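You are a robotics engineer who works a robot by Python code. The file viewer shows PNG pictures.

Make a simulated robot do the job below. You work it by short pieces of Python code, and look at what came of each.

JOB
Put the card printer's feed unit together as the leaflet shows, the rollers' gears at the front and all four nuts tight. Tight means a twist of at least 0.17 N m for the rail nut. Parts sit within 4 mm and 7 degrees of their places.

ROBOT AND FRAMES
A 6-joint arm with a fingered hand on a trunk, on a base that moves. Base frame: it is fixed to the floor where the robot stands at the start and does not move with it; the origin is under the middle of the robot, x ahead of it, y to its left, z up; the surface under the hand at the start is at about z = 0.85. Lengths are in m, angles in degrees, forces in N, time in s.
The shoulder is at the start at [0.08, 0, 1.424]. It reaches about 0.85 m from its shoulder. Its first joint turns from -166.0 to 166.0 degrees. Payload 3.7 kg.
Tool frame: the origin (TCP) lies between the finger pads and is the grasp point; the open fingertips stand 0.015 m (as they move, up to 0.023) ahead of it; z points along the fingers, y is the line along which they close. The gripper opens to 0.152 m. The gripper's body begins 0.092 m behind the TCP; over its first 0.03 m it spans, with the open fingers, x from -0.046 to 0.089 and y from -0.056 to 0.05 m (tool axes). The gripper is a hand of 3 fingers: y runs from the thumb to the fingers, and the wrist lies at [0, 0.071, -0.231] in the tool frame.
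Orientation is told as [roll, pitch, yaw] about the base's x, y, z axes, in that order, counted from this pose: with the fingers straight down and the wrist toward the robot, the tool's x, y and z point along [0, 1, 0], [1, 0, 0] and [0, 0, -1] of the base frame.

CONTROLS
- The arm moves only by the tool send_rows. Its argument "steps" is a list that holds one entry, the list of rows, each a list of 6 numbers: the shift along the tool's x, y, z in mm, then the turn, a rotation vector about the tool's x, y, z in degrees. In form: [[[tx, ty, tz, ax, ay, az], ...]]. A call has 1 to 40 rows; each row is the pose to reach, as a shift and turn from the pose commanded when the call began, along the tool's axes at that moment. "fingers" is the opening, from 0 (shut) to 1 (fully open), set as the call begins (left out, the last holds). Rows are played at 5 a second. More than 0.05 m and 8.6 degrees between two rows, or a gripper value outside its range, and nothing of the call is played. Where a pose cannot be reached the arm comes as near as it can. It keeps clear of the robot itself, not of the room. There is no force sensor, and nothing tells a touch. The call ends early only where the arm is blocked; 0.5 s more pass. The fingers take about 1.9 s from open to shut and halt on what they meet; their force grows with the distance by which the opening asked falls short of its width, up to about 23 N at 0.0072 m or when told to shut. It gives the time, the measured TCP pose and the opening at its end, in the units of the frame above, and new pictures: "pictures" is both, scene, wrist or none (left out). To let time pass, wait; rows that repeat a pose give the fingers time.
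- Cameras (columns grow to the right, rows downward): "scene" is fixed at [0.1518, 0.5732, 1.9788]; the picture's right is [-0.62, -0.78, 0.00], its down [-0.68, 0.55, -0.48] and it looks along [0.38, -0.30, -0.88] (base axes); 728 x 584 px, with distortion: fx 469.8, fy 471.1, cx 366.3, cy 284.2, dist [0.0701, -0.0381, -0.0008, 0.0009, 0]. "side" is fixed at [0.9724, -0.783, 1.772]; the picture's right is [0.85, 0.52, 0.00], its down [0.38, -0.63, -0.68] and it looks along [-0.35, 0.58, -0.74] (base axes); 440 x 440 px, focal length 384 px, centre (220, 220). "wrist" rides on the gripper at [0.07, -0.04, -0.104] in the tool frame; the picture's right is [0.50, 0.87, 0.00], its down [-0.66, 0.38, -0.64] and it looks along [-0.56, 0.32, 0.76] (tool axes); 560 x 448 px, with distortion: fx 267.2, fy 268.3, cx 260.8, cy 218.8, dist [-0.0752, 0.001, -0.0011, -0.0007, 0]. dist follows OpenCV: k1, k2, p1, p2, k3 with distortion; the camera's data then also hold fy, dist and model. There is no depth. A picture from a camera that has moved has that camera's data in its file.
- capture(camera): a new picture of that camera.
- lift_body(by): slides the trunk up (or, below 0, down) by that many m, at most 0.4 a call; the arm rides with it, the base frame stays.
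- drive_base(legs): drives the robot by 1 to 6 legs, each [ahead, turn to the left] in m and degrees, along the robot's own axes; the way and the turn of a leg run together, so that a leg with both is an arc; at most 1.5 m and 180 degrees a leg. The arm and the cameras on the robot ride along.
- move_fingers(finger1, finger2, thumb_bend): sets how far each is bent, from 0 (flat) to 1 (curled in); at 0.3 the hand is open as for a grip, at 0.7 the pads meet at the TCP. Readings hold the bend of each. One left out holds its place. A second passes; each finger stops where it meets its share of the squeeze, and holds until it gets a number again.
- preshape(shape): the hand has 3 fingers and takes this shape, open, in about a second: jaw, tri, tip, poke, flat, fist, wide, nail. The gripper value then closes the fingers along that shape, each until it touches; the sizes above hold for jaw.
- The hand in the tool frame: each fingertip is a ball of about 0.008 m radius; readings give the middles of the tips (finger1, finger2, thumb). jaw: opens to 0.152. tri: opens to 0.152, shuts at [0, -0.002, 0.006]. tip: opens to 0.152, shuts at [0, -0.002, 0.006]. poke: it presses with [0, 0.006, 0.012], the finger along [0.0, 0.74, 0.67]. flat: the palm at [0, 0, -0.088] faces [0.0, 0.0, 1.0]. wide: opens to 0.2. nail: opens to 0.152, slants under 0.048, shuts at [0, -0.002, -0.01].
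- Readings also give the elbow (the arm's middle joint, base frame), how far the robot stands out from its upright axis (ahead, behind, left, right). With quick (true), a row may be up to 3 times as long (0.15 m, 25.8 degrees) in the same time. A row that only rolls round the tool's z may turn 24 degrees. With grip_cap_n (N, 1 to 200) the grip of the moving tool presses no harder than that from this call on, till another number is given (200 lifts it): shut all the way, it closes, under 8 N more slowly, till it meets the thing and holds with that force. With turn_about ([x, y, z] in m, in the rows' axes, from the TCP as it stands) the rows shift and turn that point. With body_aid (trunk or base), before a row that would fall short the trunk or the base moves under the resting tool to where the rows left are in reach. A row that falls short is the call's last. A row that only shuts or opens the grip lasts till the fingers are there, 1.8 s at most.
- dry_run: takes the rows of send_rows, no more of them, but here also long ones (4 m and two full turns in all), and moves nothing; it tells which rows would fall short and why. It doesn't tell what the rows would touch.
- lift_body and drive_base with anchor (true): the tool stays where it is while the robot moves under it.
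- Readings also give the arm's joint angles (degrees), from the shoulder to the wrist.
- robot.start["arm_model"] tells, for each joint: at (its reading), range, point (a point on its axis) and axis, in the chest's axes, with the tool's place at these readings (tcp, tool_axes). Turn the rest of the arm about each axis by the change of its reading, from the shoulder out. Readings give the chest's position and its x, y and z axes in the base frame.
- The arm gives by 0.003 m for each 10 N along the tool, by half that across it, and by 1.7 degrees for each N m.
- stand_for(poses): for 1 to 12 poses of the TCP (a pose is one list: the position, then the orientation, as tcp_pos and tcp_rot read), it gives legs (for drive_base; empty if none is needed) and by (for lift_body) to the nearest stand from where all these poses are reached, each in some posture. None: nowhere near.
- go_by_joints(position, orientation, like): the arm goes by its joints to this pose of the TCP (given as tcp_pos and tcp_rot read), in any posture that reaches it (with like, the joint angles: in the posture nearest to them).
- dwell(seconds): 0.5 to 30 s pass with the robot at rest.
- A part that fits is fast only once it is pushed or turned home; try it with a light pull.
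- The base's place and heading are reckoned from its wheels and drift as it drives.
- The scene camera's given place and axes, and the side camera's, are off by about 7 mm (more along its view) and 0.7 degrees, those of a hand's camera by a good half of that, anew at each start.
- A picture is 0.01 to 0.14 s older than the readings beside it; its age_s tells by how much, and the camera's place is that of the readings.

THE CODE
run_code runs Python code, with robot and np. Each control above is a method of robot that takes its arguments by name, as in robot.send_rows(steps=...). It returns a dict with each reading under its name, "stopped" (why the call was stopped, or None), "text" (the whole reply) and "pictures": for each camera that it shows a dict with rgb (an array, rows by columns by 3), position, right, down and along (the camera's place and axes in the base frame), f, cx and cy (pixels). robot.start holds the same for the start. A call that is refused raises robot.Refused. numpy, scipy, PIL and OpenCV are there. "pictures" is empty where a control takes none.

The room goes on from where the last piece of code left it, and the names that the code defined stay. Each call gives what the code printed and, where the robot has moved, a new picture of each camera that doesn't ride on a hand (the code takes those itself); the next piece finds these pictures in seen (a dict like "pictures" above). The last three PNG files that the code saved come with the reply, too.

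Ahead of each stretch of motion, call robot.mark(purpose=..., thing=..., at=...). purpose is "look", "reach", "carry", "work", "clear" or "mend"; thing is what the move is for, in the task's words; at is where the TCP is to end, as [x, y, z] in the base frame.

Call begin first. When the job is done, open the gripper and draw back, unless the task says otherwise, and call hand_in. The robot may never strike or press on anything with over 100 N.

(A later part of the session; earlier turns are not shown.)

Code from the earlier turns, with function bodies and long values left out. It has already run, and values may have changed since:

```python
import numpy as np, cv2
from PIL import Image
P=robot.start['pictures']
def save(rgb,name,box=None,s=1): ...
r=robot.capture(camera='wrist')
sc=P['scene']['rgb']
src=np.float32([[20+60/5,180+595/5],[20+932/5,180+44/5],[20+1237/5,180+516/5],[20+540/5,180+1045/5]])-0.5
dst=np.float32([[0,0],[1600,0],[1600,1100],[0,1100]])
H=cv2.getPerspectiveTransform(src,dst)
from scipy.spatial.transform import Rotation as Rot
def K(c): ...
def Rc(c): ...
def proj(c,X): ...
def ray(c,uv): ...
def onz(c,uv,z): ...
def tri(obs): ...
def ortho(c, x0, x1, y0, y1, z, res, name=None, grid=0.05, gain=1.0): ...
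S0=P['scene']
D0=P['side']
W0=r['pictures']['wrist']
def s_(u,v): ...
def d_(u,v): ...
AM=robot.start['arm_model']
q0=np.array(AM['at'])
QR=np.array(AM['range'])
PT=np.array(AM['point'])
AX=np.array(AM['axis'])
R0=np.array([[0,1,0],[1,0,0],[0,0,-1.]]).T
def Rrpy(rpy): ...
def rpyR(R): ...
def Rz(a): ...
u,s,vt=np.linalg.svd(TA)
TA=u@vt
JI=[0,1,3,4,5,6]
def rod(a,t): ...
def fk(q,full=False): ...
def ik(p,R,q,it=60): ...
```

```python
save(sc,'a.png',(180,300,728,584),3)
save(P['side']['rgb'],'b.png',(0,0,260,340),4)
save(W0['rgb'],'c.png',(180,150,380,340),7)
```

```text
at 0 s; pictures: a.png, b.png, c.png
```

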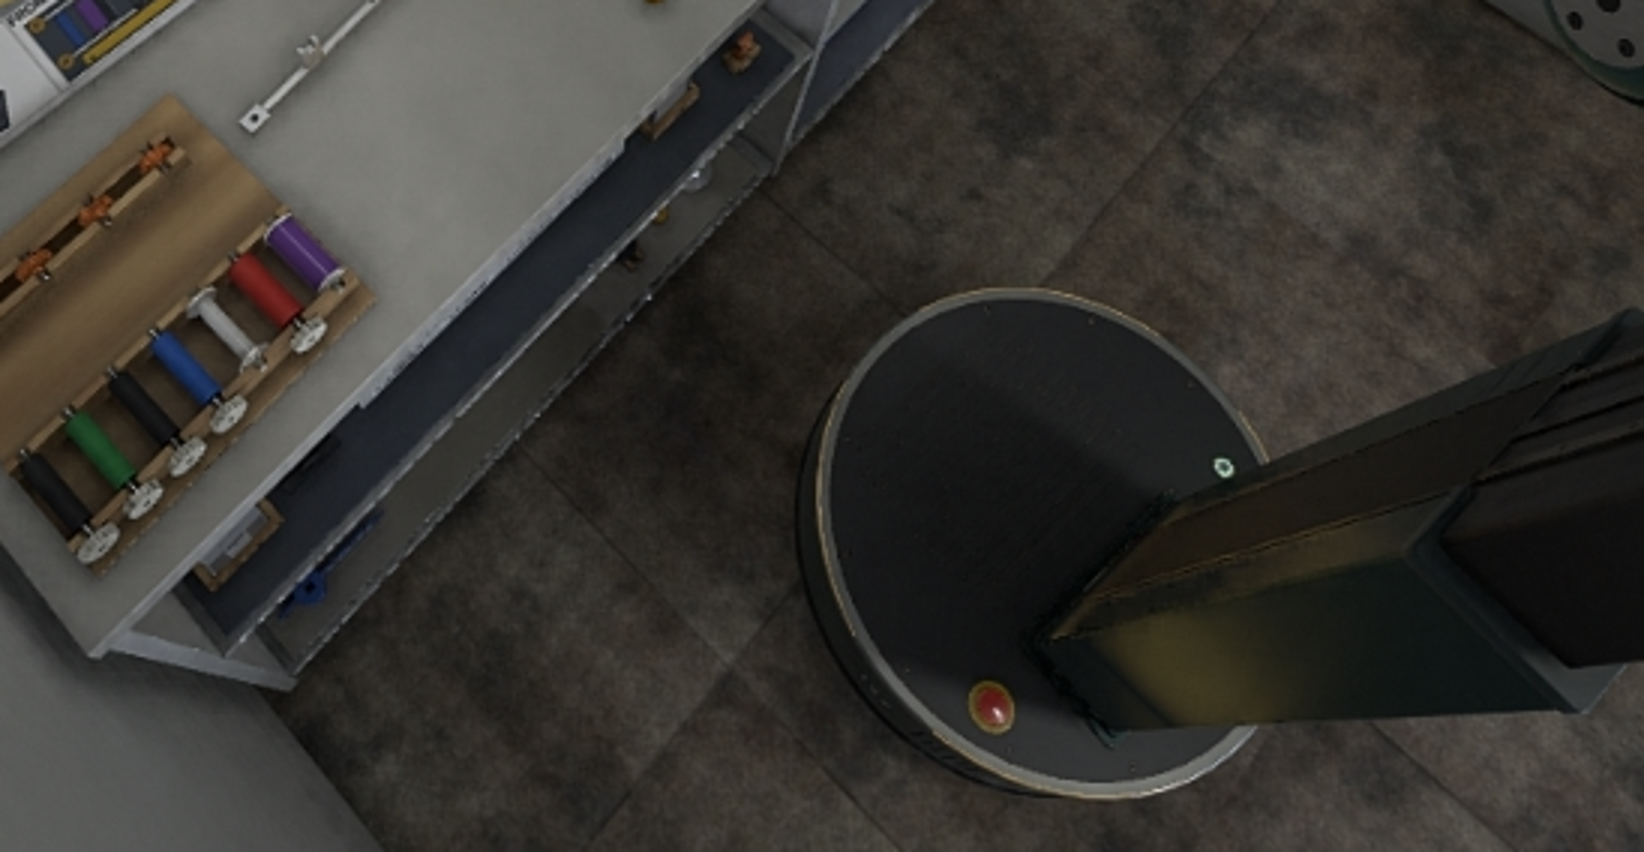

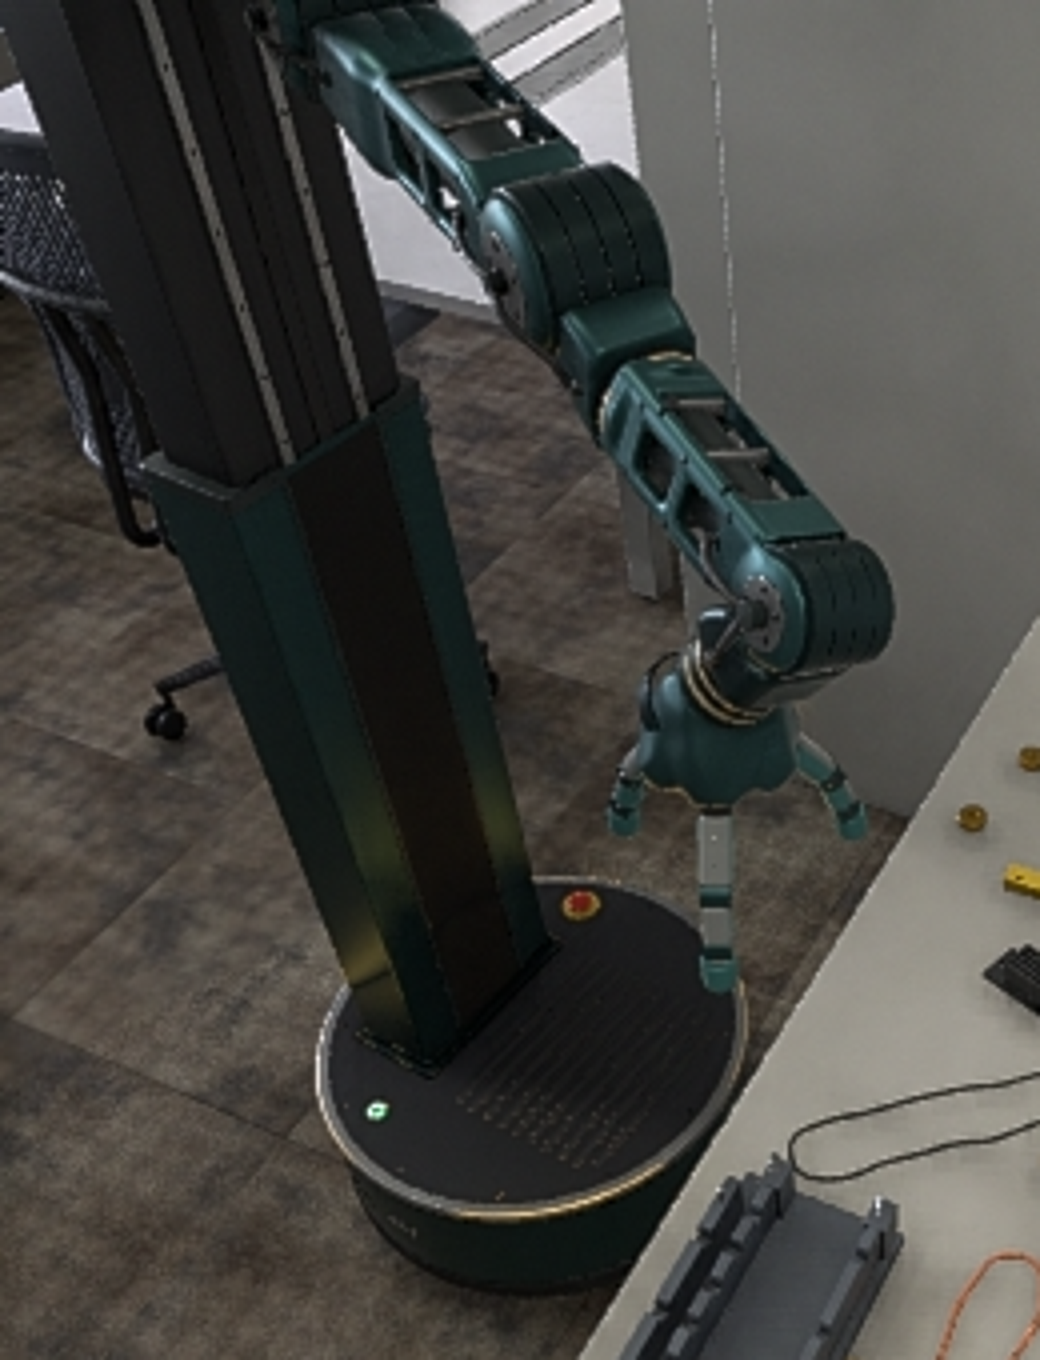

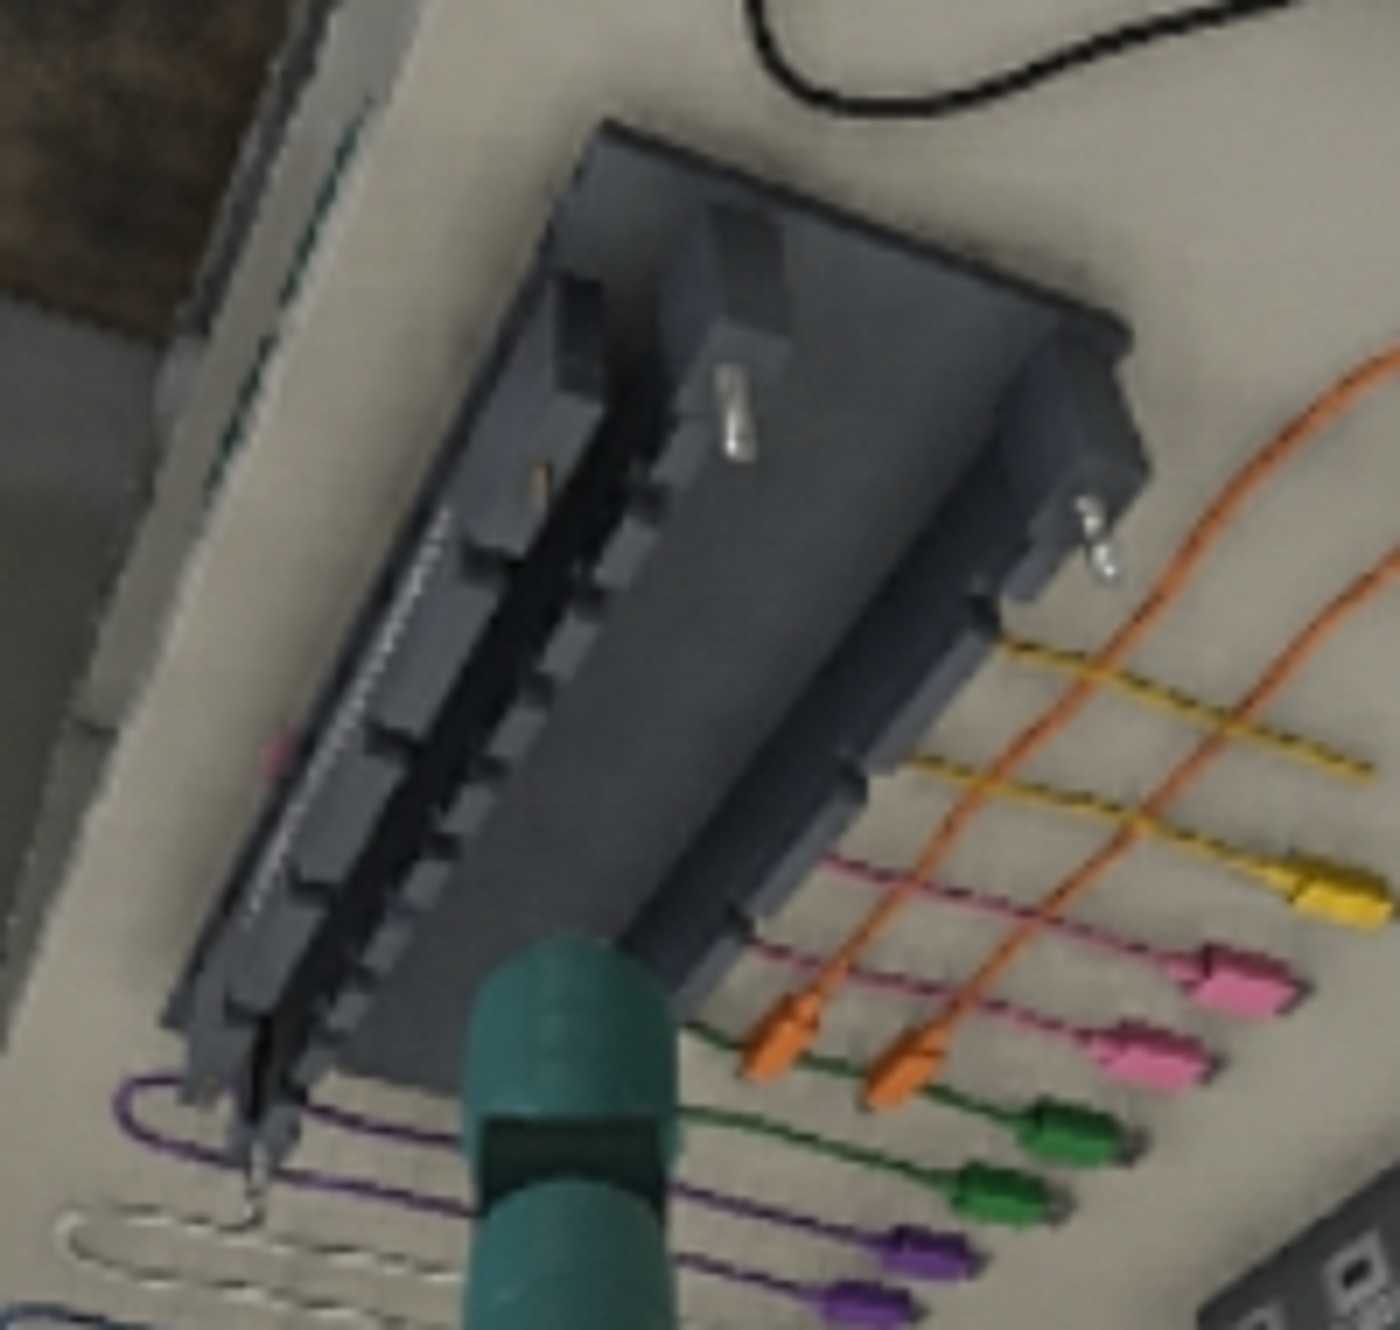

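```python
TH=8.0
V=np.array([np.cos(np.radians(TH)),np.sin(np.radians(TH)),0]);U=np.array([-V[1],V[0],0])
def vu(X): X=np.asarray(X); return np.round([X@V,X@U,X[2]],4)
def a_(u,v): return (180+u/3-0.33,300+v/3-0.33)
for n,p,z in [('wall1',(268,705),0),('wall2',(385,851),0),('legL',(292,688),0),('legM',(775,175),0),('corner',(92,655),0.845),('edge',(758,0),0.845),('base1',(1020,288),0.3),('base2',(818,500),0.3),('base3',(1120,799),0.3),('base4',(1268,460),0.3)]:
    X=onz(S0,a_(*p),z);print(n,np.round(X,3),vu(X),np.round(np.hypot(*X[:2]),3))
def w_(u,v): return (180+u/7-0.43,150+v/7-0.43)
for n,a,b in [('studFL',(738,452),(421,580)),('studBL',(1107,572),(538,633)),('studFR',(252,1215),(144,1054)),('plateBL',(1130,332),(567,676)),('plateFR',(165,1020),(100,1098))]:
    X,e=tri([(W0,w_(*a)),(D0,d_(*b))]);print(n,np.round(X,4),vu(X),e)
for n,a,b in [('nutD',(840/2-0.25,540/2-0.25),(916,951))]:
    X,e=tri([(W0,a),(D0,d_(*b))]);print(n,np.round(X,4),vu(X),e)
for n,a,b in [('plugY',(1345,895),(747,996)),('plugP1',(1240,990),(720,1081)),('plugP2',(1160,1062),(690,1162)),('plugO1',(778,1045),(458,1130))]:
    X,e=tri([(W0,w_(*a)),(D0,d_(*b))]);print(n,np.round(X,4),vu(X),e)
# workspace map: for dz and rad, feasible yaw set (rel. to arm direction)
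def yawset(rad,dz):
    p=np.array([0.08+rad,0,dz]); ok=[]
    q=np.array([0,20,0,80,-10,-60,-165.])
    for y in range(170,-1,-10):
        qn,e=ik(p,Rrpy([0,0,y]),q,40)
        if e<1e-3: q=qn; ok.append(y)
    return (min(ok),max(ok),len(ok)) if ok else None
for dz in [-0.62,-0.59,-0.56,-0.53,-0.5,-0.45,-0.4]:
    print(dz,[(rad,yawset(rad,dz)) for rad in [0.3,0.35,0.38,0.41,0.44,0.47,0.5,0.55,0.6,0.63]])
```

```text
wall1 [0.409 0.825 0.   ] [0.5199 0.7605 0.    ] 0.921
wall2 [0.198 0.799 0.   ] [0.3073 0.7635 0.    ] 0.823
legL [0.406 0.793 0.   ] [0.5122 0.7286 0.    ] 0.891
legM [ 0.517 -0.123  0.   ] [ 0.4943 -0.1941  0.    ] 0.531
corner [0.404 0.798 0.845] [0.5112 0.7338 0.845 ] 0.894
edge [0.491 0.073 0.845] [0.4968 0.0042 0.845 ] 0.497
base1 [ 0.178 -0.149  0.3  ] [ 0.1551 -0.1726  0.3   ] 0.232
base2 [0.156 0.203 0.3  ] [0.1824 0.1797 0.3   ] 0.256
base3 [-0.231  0.16   0.3  ] [-0.2067  0.1911  0.3   ] 0.281
base4 [-0.122 -0.219  0.3  ] [-0.151  -0.2003  0.3   ] 0.251
studFL [ 0.6299 -0.3499  0.9147] [ 0.575  -0.4342  0.9147] [array([-1.7,  0.2]), array([ 0.8, -0.1])]
studBL [ 0.706  -0.3418  0.9122] [ 0.6516 -0.4368  0.9122] [array([-2.8,  0.3]), array([ 1.4, -0.4])]
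studFR [ 0.6637 -0.6378  0.9133] [ 0.5685 -0.7239  0.9133] [array([-0.7,  0.1]), array([0.6, 0.1])]
plateBL [ 0.7162 -0.3251  0.8482] [ 0.664  -0.4216  0.8482] [array([-2.7,  0.3]), array([ 1.4, -0.4])]
plateFR [ 0.6356 -0.6554  0.8506] [ 0.5382 -0.7374  0.8506] [array([-0.3,  0.1]), array([0.3, 0.1])]
nutD [ 0.9581 -0.3731  0.8544] [ 0.8968 -0.5029  0.8544] [array([-1.3,  0. ]), array([ 0.8, -0.5])]
plugY [ 0.8931 -0.4385  0.8518] [ 0.8234 -0.5585  0.8518] [array([-2.2,  0.1]), array([ 1.6, -0.7])]
plugP1 [ 0.8996 -0.4849  0.8522] [ 0.8234 -0.6054  0.8522] [array([-1.3,  0. ]), array([ 1. , -0.4])]
plugP2 [ 0.9048 -0.5258  0.8516] [ 0.8228 -0.6466  0.8516] [array([-1.5,  0.1]), array([ 1.3, -0.4])]
plugO1 [ 0.7984 -0.5741  0.8516] [ 0.7107 -0.6796  0.8516] [array([-0.6,  0.1]), array([ 0.6, -0.1])]
-0.62 [(0.3, (50, 170, 13)), (0.35, (30, 170, 15)), (0.38, (0, 170, 18)), (0.41, (40, 170, 14)), (0.44, (80, 170, 10)), (0.47, (100, 170, 8)), (0.5, (130, 170, 5)), (0.55, None), (0.6, None), (0.63, None)]
-0.59 [(0.3, (70, 170, 11)), (0.35, (60, 170, 12)), (0.38, (50, 170, 13)), (0.41, (0, 170, 18)), (0.44, (50, 170, 13)), (0.47, (80, 170, 10)), (0.5, (110, 170, 7)), (0.55, (150, 170, 3)), (0.6, None), (0.63, None)]
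-0.56 [(0.3, (80, 170, 10)), (0.35, (70, 170, 11)), (0.38, (70, 170, 11)), (0.41, (50, 170, 13)), (0.44, (0, 170, 18)), (0.47, (60, 170, 12)), (0.5, (90, 170, 9)), (0.55, (130, 170, 5)), (0.6, None), (0.63, None)]
-0.53 [(0.3, (90, 170, 9)), (0.35, (80, 170, 10)), (0.38, (80, 170, 10)), (0.41, (70, 170, 11)), (0.44, (60, 170, 12)), (0.47, (40, 170, 14)), (0.5, (70, 170, 11)), (0.55, (120, 170, 6)), (0.6, None), (0.63, None)]
-0.5 [(0.3, (100, 170, 8)), (0.35, (90, 170, 9)), (0.38, (90, 170, 9)), (0.41, (80, 170, 10)), (0.44, (70, 170, 11)), (0.47, (60, 170, 12)), (0.5, (60, 170, 12)), (0.55, (100, 170, 8)), (0.6, (150, 170, 3)), (0.63, None)]
-0.45 [(0.3, (110, 170, 7)), (0.35, (100, 170, 8)), (0.38, (100, 170, 8)), (0.41, (100, 170, 8)), (0.44, (90, 170, 9)), (0.47, (80, 170, 10)), (0.5, (70, 170, 11)), (0.55, (80, 170, 10)), (0.6, (130, 170, 5)), (0.63, (160, 170, 2))]
-0.4 [(0.3, (130, 170, 5)), (0.35, (120, 170, 6)), (0.38, (110, 170, 7)), (0.41, (110, 170, 7)), (0.44, (100, 170, 8)), (0.47, (100, 170, 8)), (0.5, (90, 170, 9)), (0.55, (70, 170, 11)), (0.6, (110, 170, 7)), (0.63, (140, 170, 4))]
at 0 s; pictures: none, as the robot has not moved
```

```python
import pickle
def Tm(p,R):
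    T=np.eye(4);T[:3,:3]=R;T[:3,3]=p;return T
def camT(c): return Tm(c['position'],Rc(c).T)
T_start=Tm(np.array(AM['tcp'])+[0,0,1.4226],TA)
TC=np.linalg.inv(T_start)@camT(W0)
print(np.round(TC,4))
class St: pass
S=St(); S.cmd=T_start.copy(); S.last=robot.start; S.W=[]
def rows_for(Ts):
    inv=np.linalg.inv(S.cmd); out=[]
    for T in Ts:
        D=inv@T; out.append([float(x) for x in np.r_[D[:3,3]*1000,np.degrees(Rot.from_matrix(D[:3,:3]).as_rotvec())]])
    return out
def chestT(res=None):
    res=res or S.last
    A=np.array(res['chest axes']).T; u,s,vt=np.linalg.svd(A)
    return Tm(res['chest position'],u@vt)
def ikpath(Ts,q=None,C=None,verbose=True):
    q=np.array(S.last['joint angles'] if q is None else q,float); Ci=np.linalg.inv(chestT() if C is None else C); qs=[];worst=0
    for i,T in enumerate(Ts):
        D=Ci@T; q,e=ik(D[:3,3],D[:3,:3],q); qs.append(q);worst=max(worst,e)
    qs=np.array(qs)
    if verbose: print('ik worst %.4f'%worst,'min',np.round(qs.min(0)[JI]),'max',np.round(qs.max(0)[JI]),'end',np.round(qs[-1][JI]))
    return qs,worst
def resample(dense,vmax=0.035,wmax=7.0,ease=True):
    # dense list of poses -> rows with eased speed
    d=[0]
    for a,b in zip(dense[:-1],dense[1:]):
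        d.append(d[-1]+max(np.linalg.norm(a[:3,3]-b[:3,3])/vmax,np.degrees(Rot.from_matrix(a[:3,:3].T@b[:3,:3]).magnitude())/wmax,1e-9))
    d=np.array(d);L=d[-1]
    n=max(1,int(np.ceil(L+(1.0 if ease and L>1 else 0))))
    w=np.ones(n)
    if ease and n>2: w[0]=w[-1]=0.5
    s=np.cumsum(w)/w.sum()*L; out=[]
    for x in s:
        i=min(np.searchsorted(d,x-1e-9),len(d)-1); i=max(i,1); f=np.clip((x-d[i-1])/(d[i]-d[i-1]),0,1)
        a,b=dense[i-1],dense[i]
        out.append(Tm(a[:3,3]*(1-f)+b[:3,3]*f,a[:3,:3]@Rot.from_rotvec(f*Rot.from_matrix(a[:3,:3].T@b[:3,:3]).as_rotvec()).as_matrix()))
    return out
def jpath(Tend,qguess,n=60):
    C=chestT(); D=np.linalg.inv(C)@Tend; D0_=np.linalg.inv(C)@S.cmd
    qa,e0=ik(D0_[:3,3],D0_[:3,:3],np.array(S.last['joint angles'],float)); qb,e=ik(D[:3,3],D[:3,:3],qguess,200)
    print('jpath',np.round(qb),round(e,4))
    return [S.cmd]+[C@Tm(*fk(qa+(qb-qa)*t)) for t in np.linspace(0,1,n)[1:-1]]+[Tend]
def pose(p,yaw,roll=0,pitch=0): return Tm(np.array(p,float),Rrpy([roll,pitch,yaw]))
def show(res):
    print({k:res.get(k) for k in ['stopped','time_s','tcp_pos','tcp_rot','opening','bend','joint angles','robot x, y, heading','chest position']})
def send(Ts,fingers=None,pic='wrist',**kw):
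    a=dict(steps=[rows_for(Ts)],**kw)
    if fingers is not None: a['fingers']=float(fingers)
    res=robot.send_rows(**a); S.cmd=Ts[-1].copy(); S.last=res
    show(res)
    if res['stopped']: print(res['text'])
    if pic: return snap()
def snap():
    c=robot.capture(camera='wrist')['pictures']['wrist']; c=dict(c); c['cmd']=S.cmd.copy(); c['tips']=np.array(S.last['fingertips']); c['ep']=getattr(S,'ep',0)
    c['T']=camT(c)@np.linalg.inv(TC); S.W.append(c)
    print('pic',len(S.W)-1,'tcp(cam)',np.round(c['T'][:3,3],4),np.round(rpyR(c['T'][:3,:3]),2),'cmd',np.round(S.cmd[:3,3],4),np.round(rpyR(S.cmd[:3,:3]),2))
    return c
snap()
T1=pose([0.515,-0.385,1.0],65)
Ts=resample(jpath(T1,[45,45,0,50,-40,-90,-100]))
for T in Ts: print(np.round(T[:3,3],3),np.round(rpyR(T[:3,:3])))
ikpath(Ts)
print(robot.dry_run(steps=[rows_for(Ts)])['text'])
```

```text
[[ 4.999e-01 -6.637e-01 -5.564e-01  6.970e-02]
 [ 8.661e-01  3.833e-01  3.210e-01 -3.990e-02]
 [ 2.000e-04 -6.423e-01  7.664e-01 -1.038e-01]
 [ 0.000e+00  0.000e+00  0.000e+00  1.000e+00]]
pic 0 tcp(cam) [ 0.5426 -0.2546  1.0654] [-0.03 -0.05  0.01] cmd [ 0.5426 -0.2546  1.0654] [-0.03 -0.05  0.01]
jpath [ 35.  56.   0.  35. -40. -84. -98.] 0.0
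[ 0.547 -0.261  1.06 ] [ 0. -2.  3.]
[ 0.553 -0.273  1.05 ] [ 1. -4.  9.]
[ 0.556 -0.285  1.041] [ 1. -6. 16.]
[ 0.557 -0.298  1.033] [ 0. -7. 22.]
[ 0.556 -0.31   1.026] [-0. -8. 29.]
[ 0.552 -0.323  1.02 ] [-1. -8. 36.]
[ 0.547 -0.336  1.014] [-1. -7. 43.]
[ 0.54  -0.349  1.009] [-2. -6. 49.]
[ 0.531 -0.363  1.004] [-1. -4. 56.]
[ 0.521 -0.378  1.001] [-1. -1. 62.]
[ 0.515 -0.385  1.   ] [ 0.  0. 65.]
ik worst 0.9214 min [  26.   70.    2. -142. -115.  -72.] max [ 36.  91.  12. -19. -69. 172.] end [ 36.  75.   2. -40. -69. 172.]
every row is in reach
fingertips at the last pose, as now bent (base frame): [[0.467, -0.316, 0.995], [0.599, -0.378, 0.995], [0.48, -0.461, 0.995]]
at 0 s; pictures: scene, side
```

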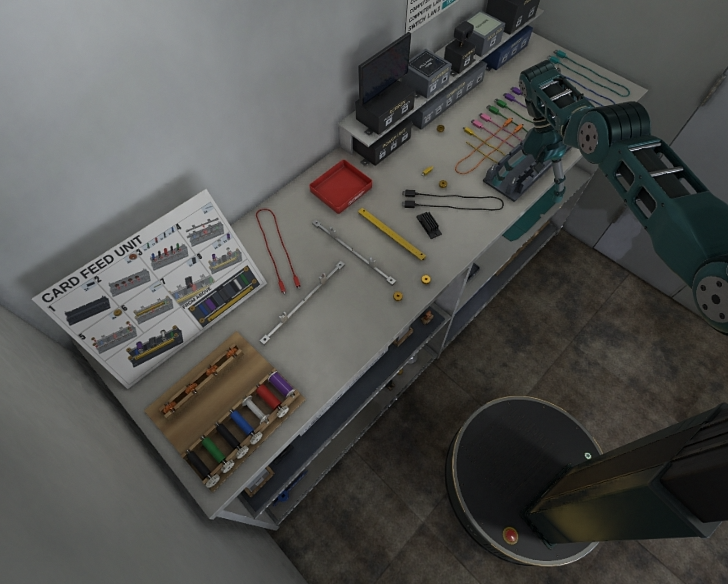

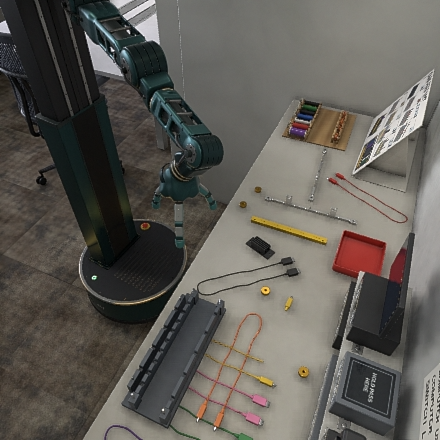

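```python
def mark(p,t,at): robot.mark(purpose=p,thing=t,at=[round(float(x),4) for x in at])
def gbj(T,like):
    res=robot.go_by_joints(position=[float(x) for x in T[:3,3]],orientation=[float(x) for x in rpyR(T[:3,:3])],like=[float(x) for x in like])
    S.cmd=T.copy();S.last=res;show(res)
    if res['stopped']: print(res['text'])
mark('look','feed unit frame',T1[:3,3])
gbj(T1,[35,56,0,35,-40,-84,-98])
c=snap()
save(c['rgb'],'a.png',None,2.5)
```

```text
{'stopped': None, 'time_s': 2.0, 'tcp_pos': [0.5155, -0.3857, 1.0011], 'tcp_rot': [0.1, -0.2, 64.9], 'opening': 0.1518, 'bend': [0.3, 0.3, 0.3], 'joint angles': [34.8, 56.0, 0.0, 35.4, -39.3, -84.9, -98.3], 'robot x, y, heading': [0.0024, -0.0023, -0.0], 'chest position': [0.0004, -0.0004, 1.421]}
pic 1 tcp(cam) [ 0.5136 -0.3863  1.0006] [-1.000e-02 -2.600e-01  6.487e+01] cmd [ 0.515 -0.385  1.   ] [ 0.  0. 65.]
at 2 s; pictures: scene, side, a.png
```

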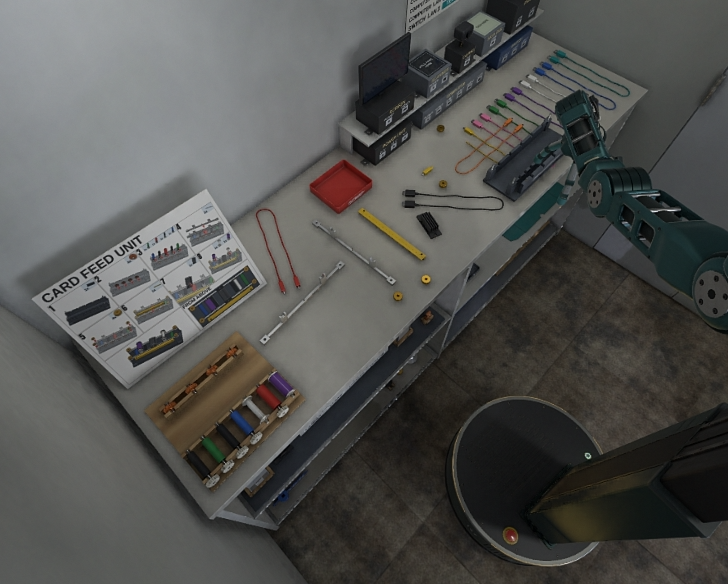

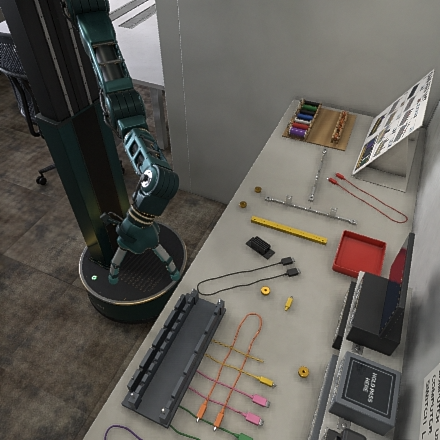

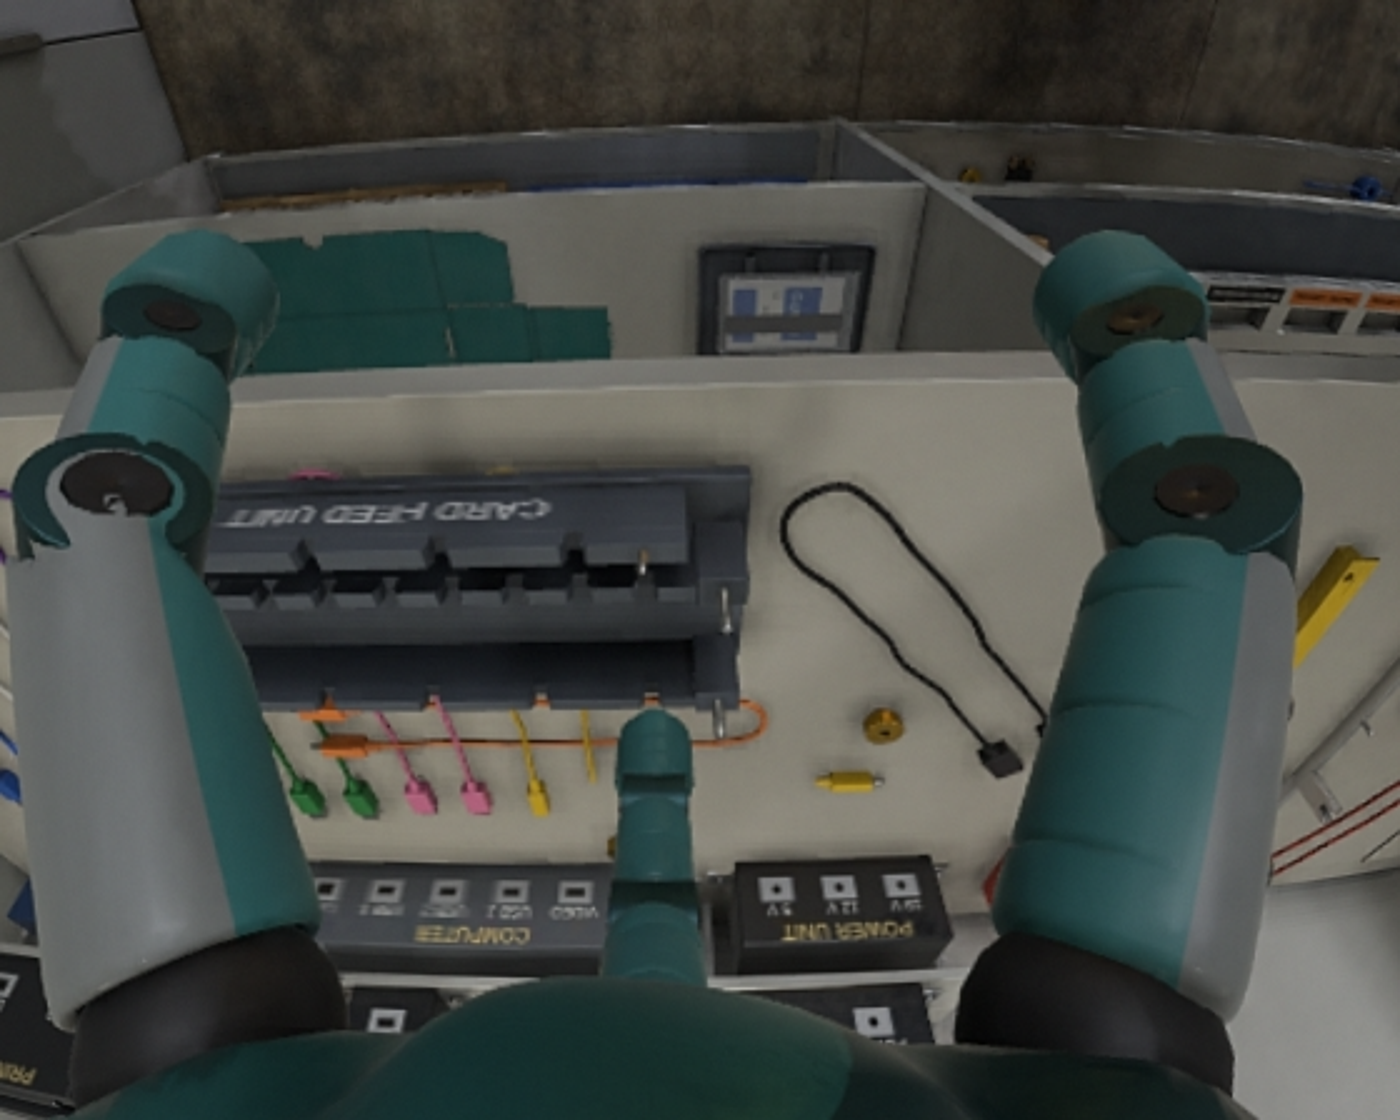

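```python
def crop(c,box,s,name=None,gamma=1.0,rot=False,pts=None,ticks=10):
    x0,y0,x1,y1=box
    M=np.array([[s,0,-x0*s],[0,s,-y0*s]],float)   # zoomed px = (u-x0)*s
    im=cv2.warpAffine(c['rgb'],M,(int((x1-x0)*s),int((y1-y0)*s)),flags=cv2.INTER_CUBIC)
    if gamma!=1: im=np.clip(255*(im/255.)**(1/gamma),0,255).astype(np.uint8)
    if pts is not None:
        for P_ in pts:
            P_=np.asarray(P_,float)
            if P_.ndim==1:
                uv=(proj(c,P_)-[x0,y0])*s; cv2.drawMarker(im,tuple(np.round(uv).astype(int).tolist()),(255,0,255),0,9,1)
            else:
                uv=(proj(c,P_)-[x0,y0])*s
                if np.abs(uv).max()<2e4: cv2.polylines(im,[np.round(uv*16).astype(np.int32)],False,(0,255,255),1,cv2.LINE_AA,4)
    if name: Image.fromarray(im).save(name)
    return im
W1=S.W[1]
crop(W1,(190,180,310,305),11,'a.png',1.6)
crop(W1,(80,180,200,305),11,'b.png',1.6)
crop(D0,(115,280,235,430),9,'c.png',1.6)
```

```text
at 2 s; pictures: a.png, b.png, c.png
```

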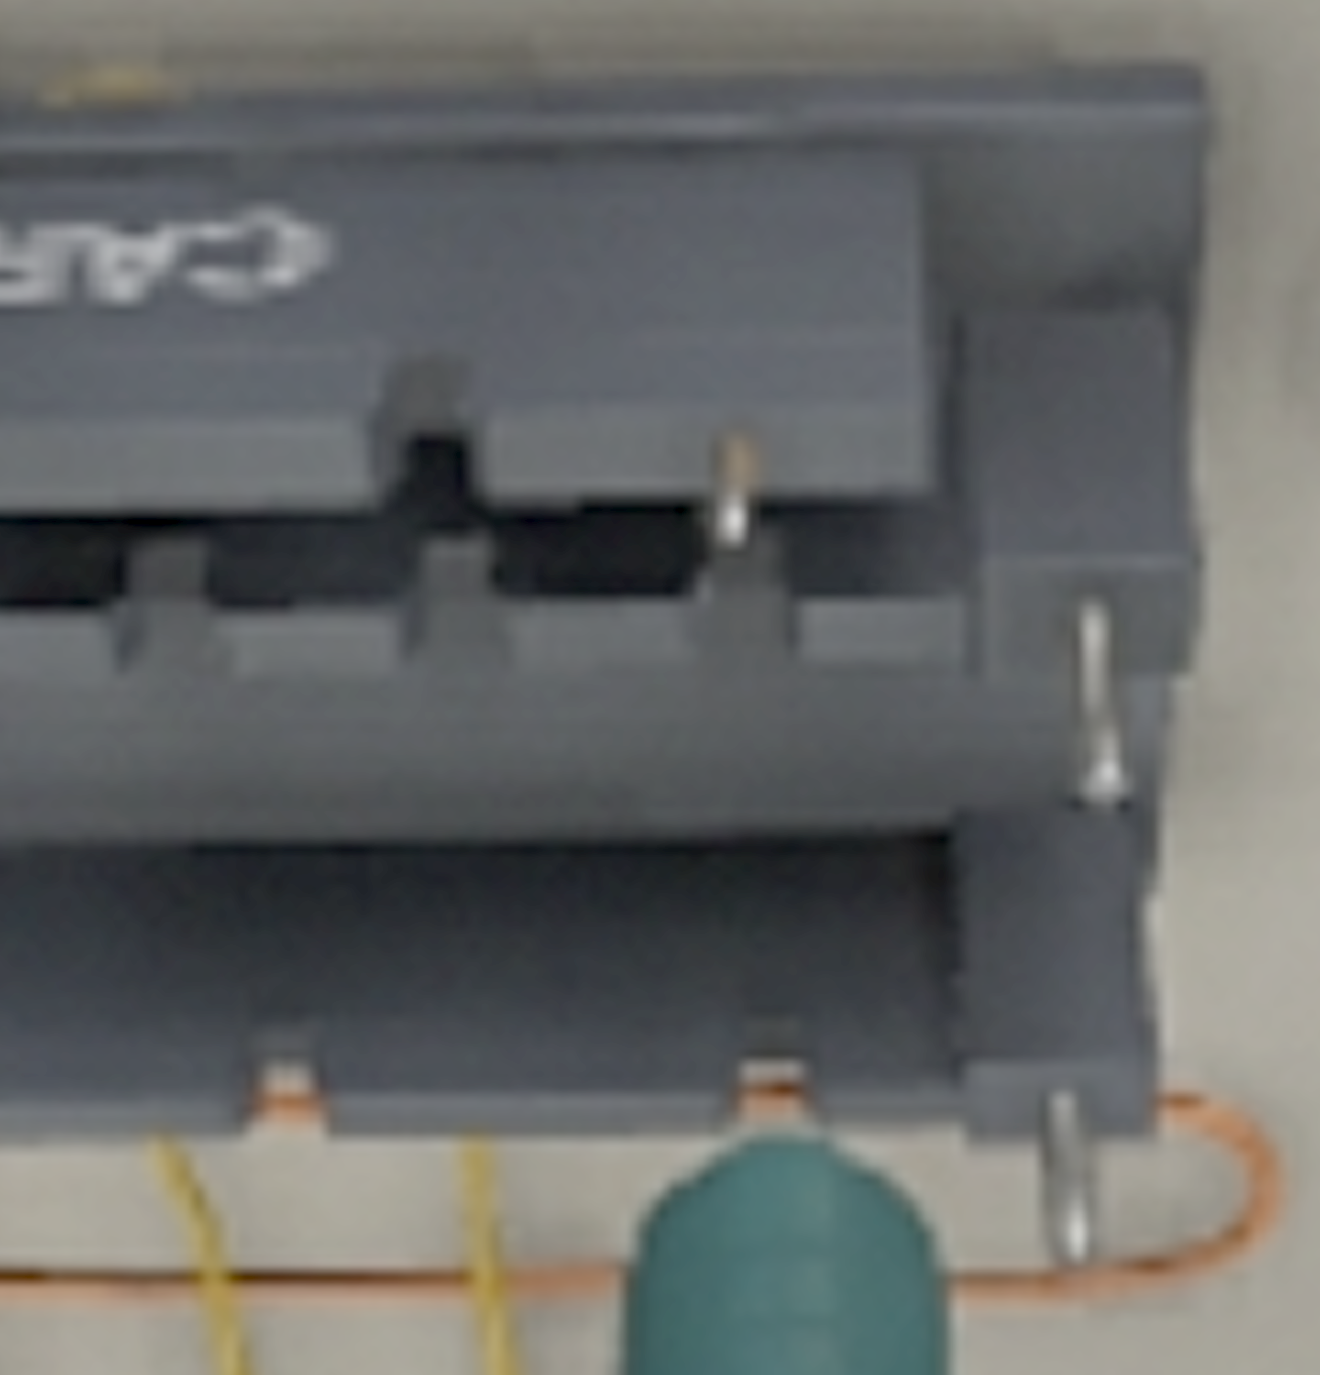

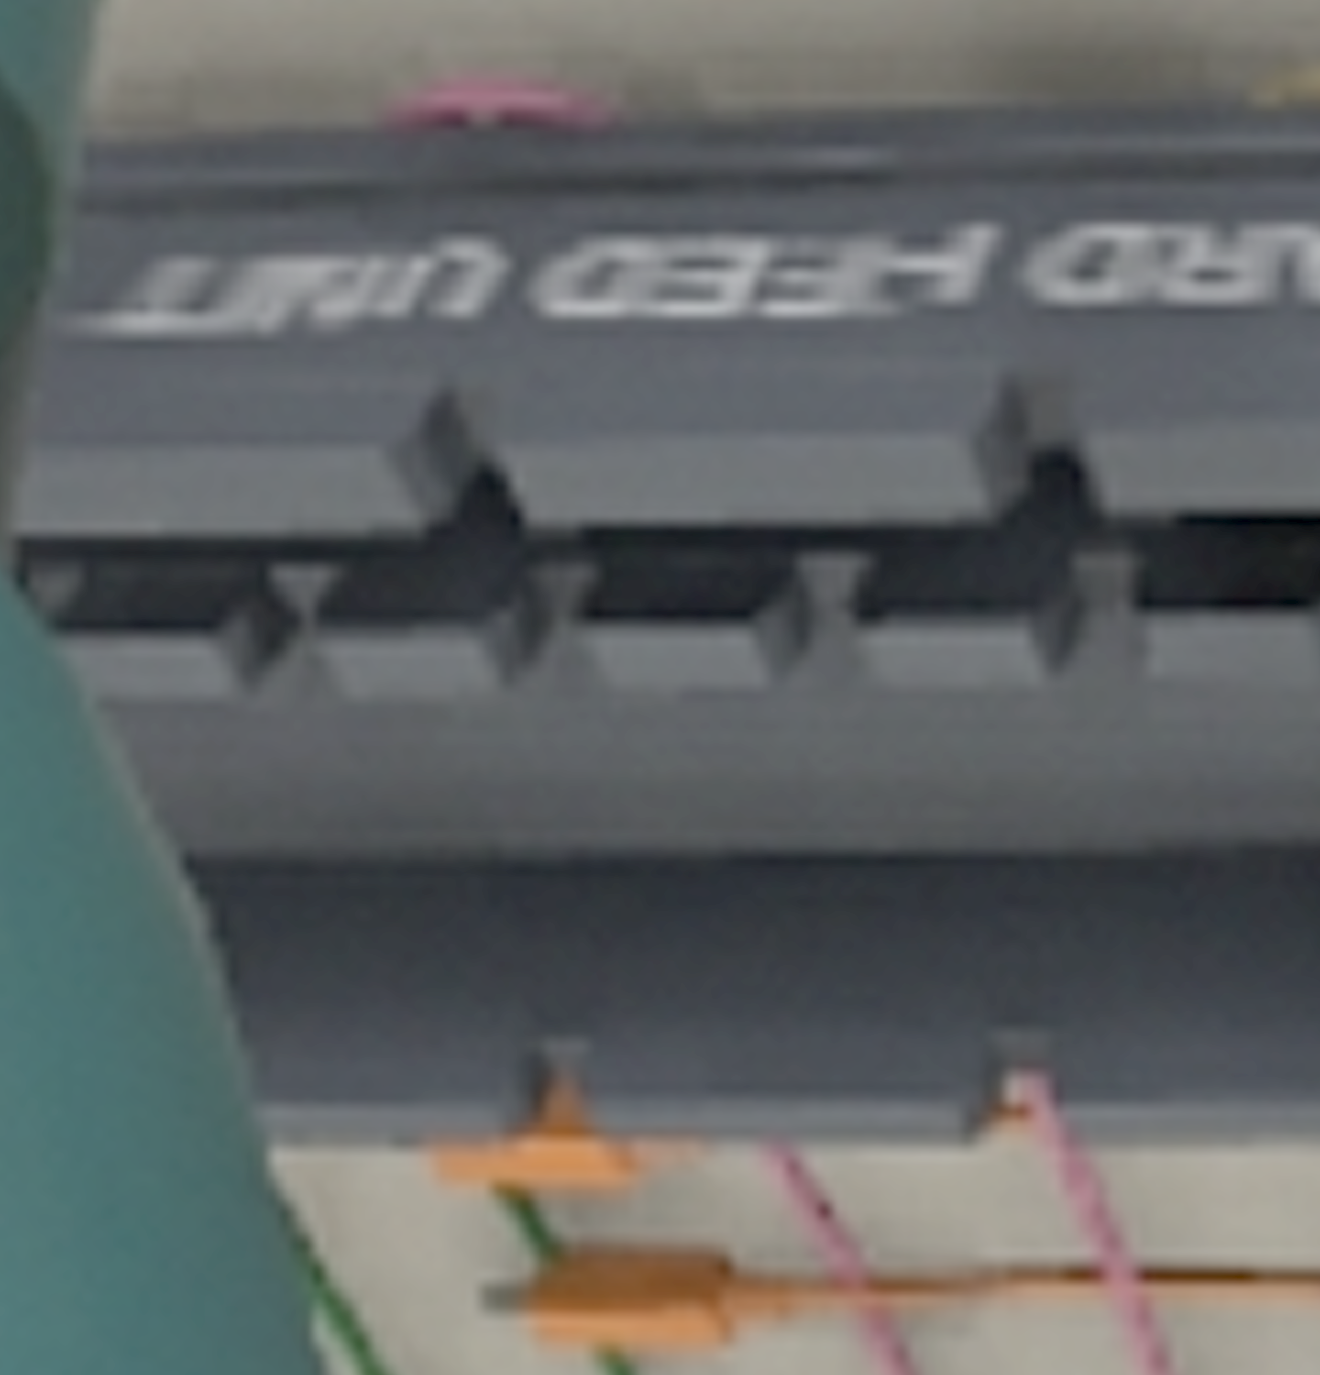

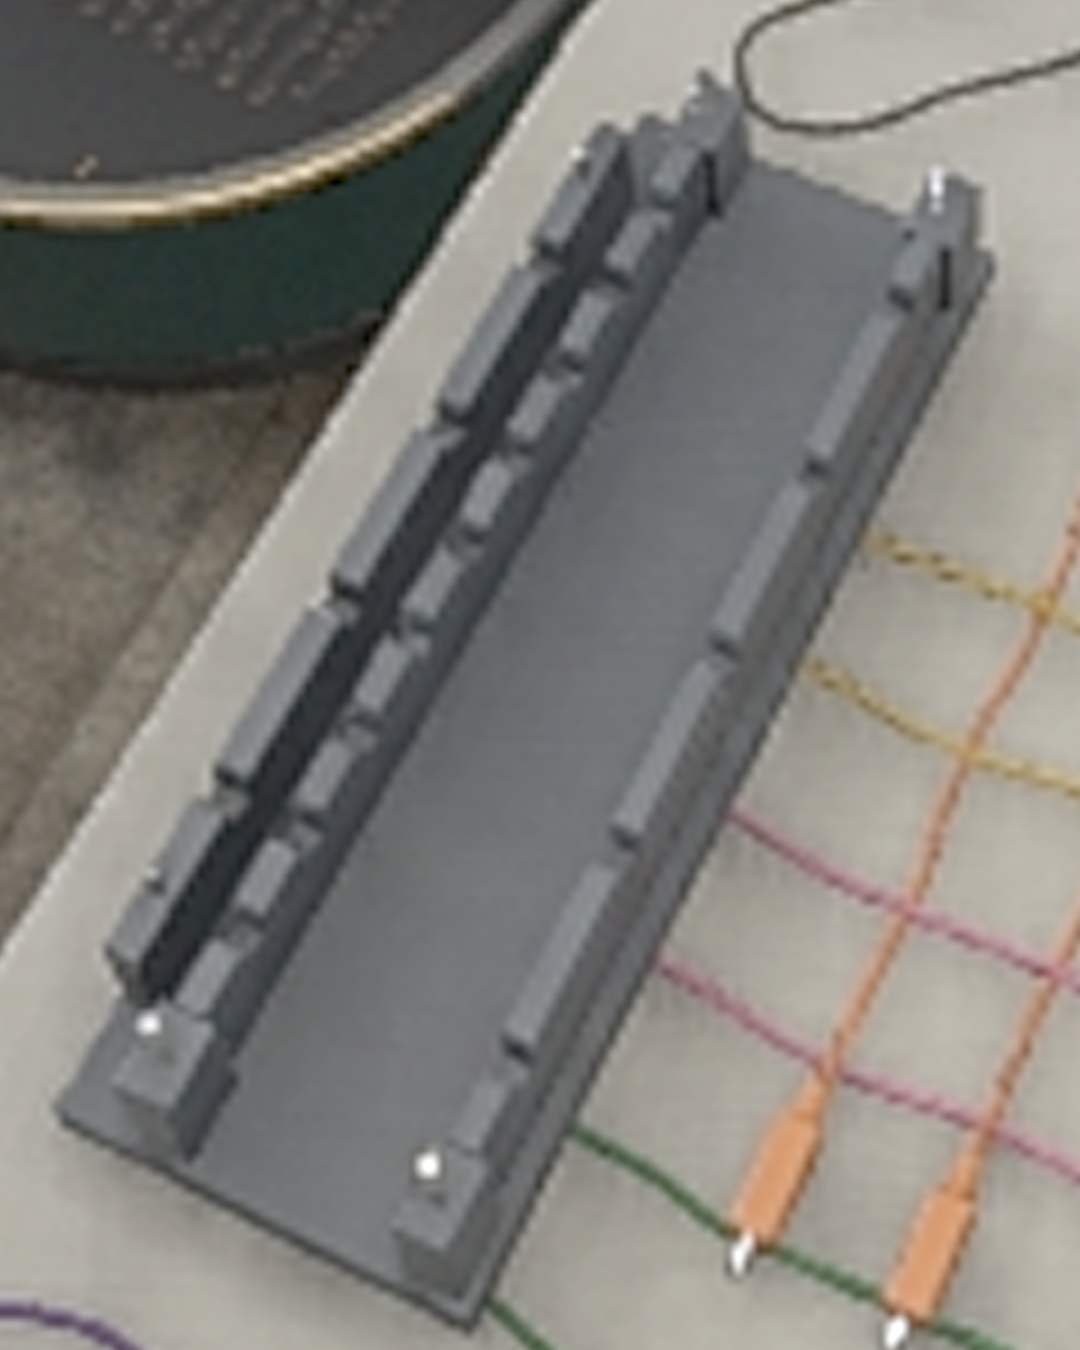

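```python
def z_(box,s): return lambda u,v:(box[0]+u/s,box[1]+v/s)
wa=z_((190,180),11); dz_=z_((115,280),9)
for n,a,b in [('studFL',(1105,785),(738,452)),('studBL',(1075,1245),(1107,572)),('pin',(733,525),(541,497)),('plateFL',(1203,103),(603,135)),('postFL',(1197,555),(722,322)),('postFL2',(1190,678),(790,345)),('outerTop1',(932,400),(560,388)),('outerTop2',(930,493),(608,402)),('postBL',(1158,1140),(1148,466))]:
    X,e=tri([(W1,wa(*a)),(W0,w_(*b))]);print(n,np.round(X,4),vu(X),e)
crop(S0,(155,335,255,420),13,'a.png',1.3)
crop(D0,(280,90,360,155),14,'b.png',1.3)
crop(S0,(180,360,305,495),9,'c.png',1.3)
```

```text
studFL [ 0.6293 -0.3458  0.9189] [ 0.575  -0.43    0.9189] [array([-0. ,  0.1]), array([-0. , -0.1])]
studBL [ 0.7053 -0.3368  0.9166] [ 0.6515 -0.4317  0.9166] [array([-0.1,  0.1]), array([-0. , -0.1])]
pin [ 0.6105 -0.3814  0.9064] [ 0.5515 -0.4626  0.9064] [array([ 0.2, -0.5]), array([0.2, 0.4])]
plateFL [ 0.5969 -0.3352  0.8545] [ 0.5444 -0.415   0.8545] [array([-0.1,  0.3]), array([-0.1, -0.2])]
postFL [ 0.6213 -0.3364  0.8965] [ 0.5684 -0.4196  0.8965] [array([-0.3,  0.6]), array([-0.3, -0.5])]
postFL2 [ 0.6348 -0.3344  0.8981] [ 0.5821 -0.4195  0.8981] [array([ 0.1, -0.3]), array([0.1, 0.3])]
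outerTop1 [ 0.6042 -0.364   0.896 ] [ 0.5476 -0.4446  0.896 ] [array([-0.2,  0.3]), array([-0.1, -0.3])]
outerTop2 [ 0.614  -0.3627  0.8966] [ 0.5575 -0.4446  0.8966] [array([ 0.2, -0.4]), array([0.1, 0.3])]
postBL [ 0.7107 -0.3242  0.897 ] [ 0.6587 -0.42    0.897 ] [array([ 0.2, -0.5]), array([0.2, 0.5])]
at 2 s; pictures: a.png, b.png, c.png
```

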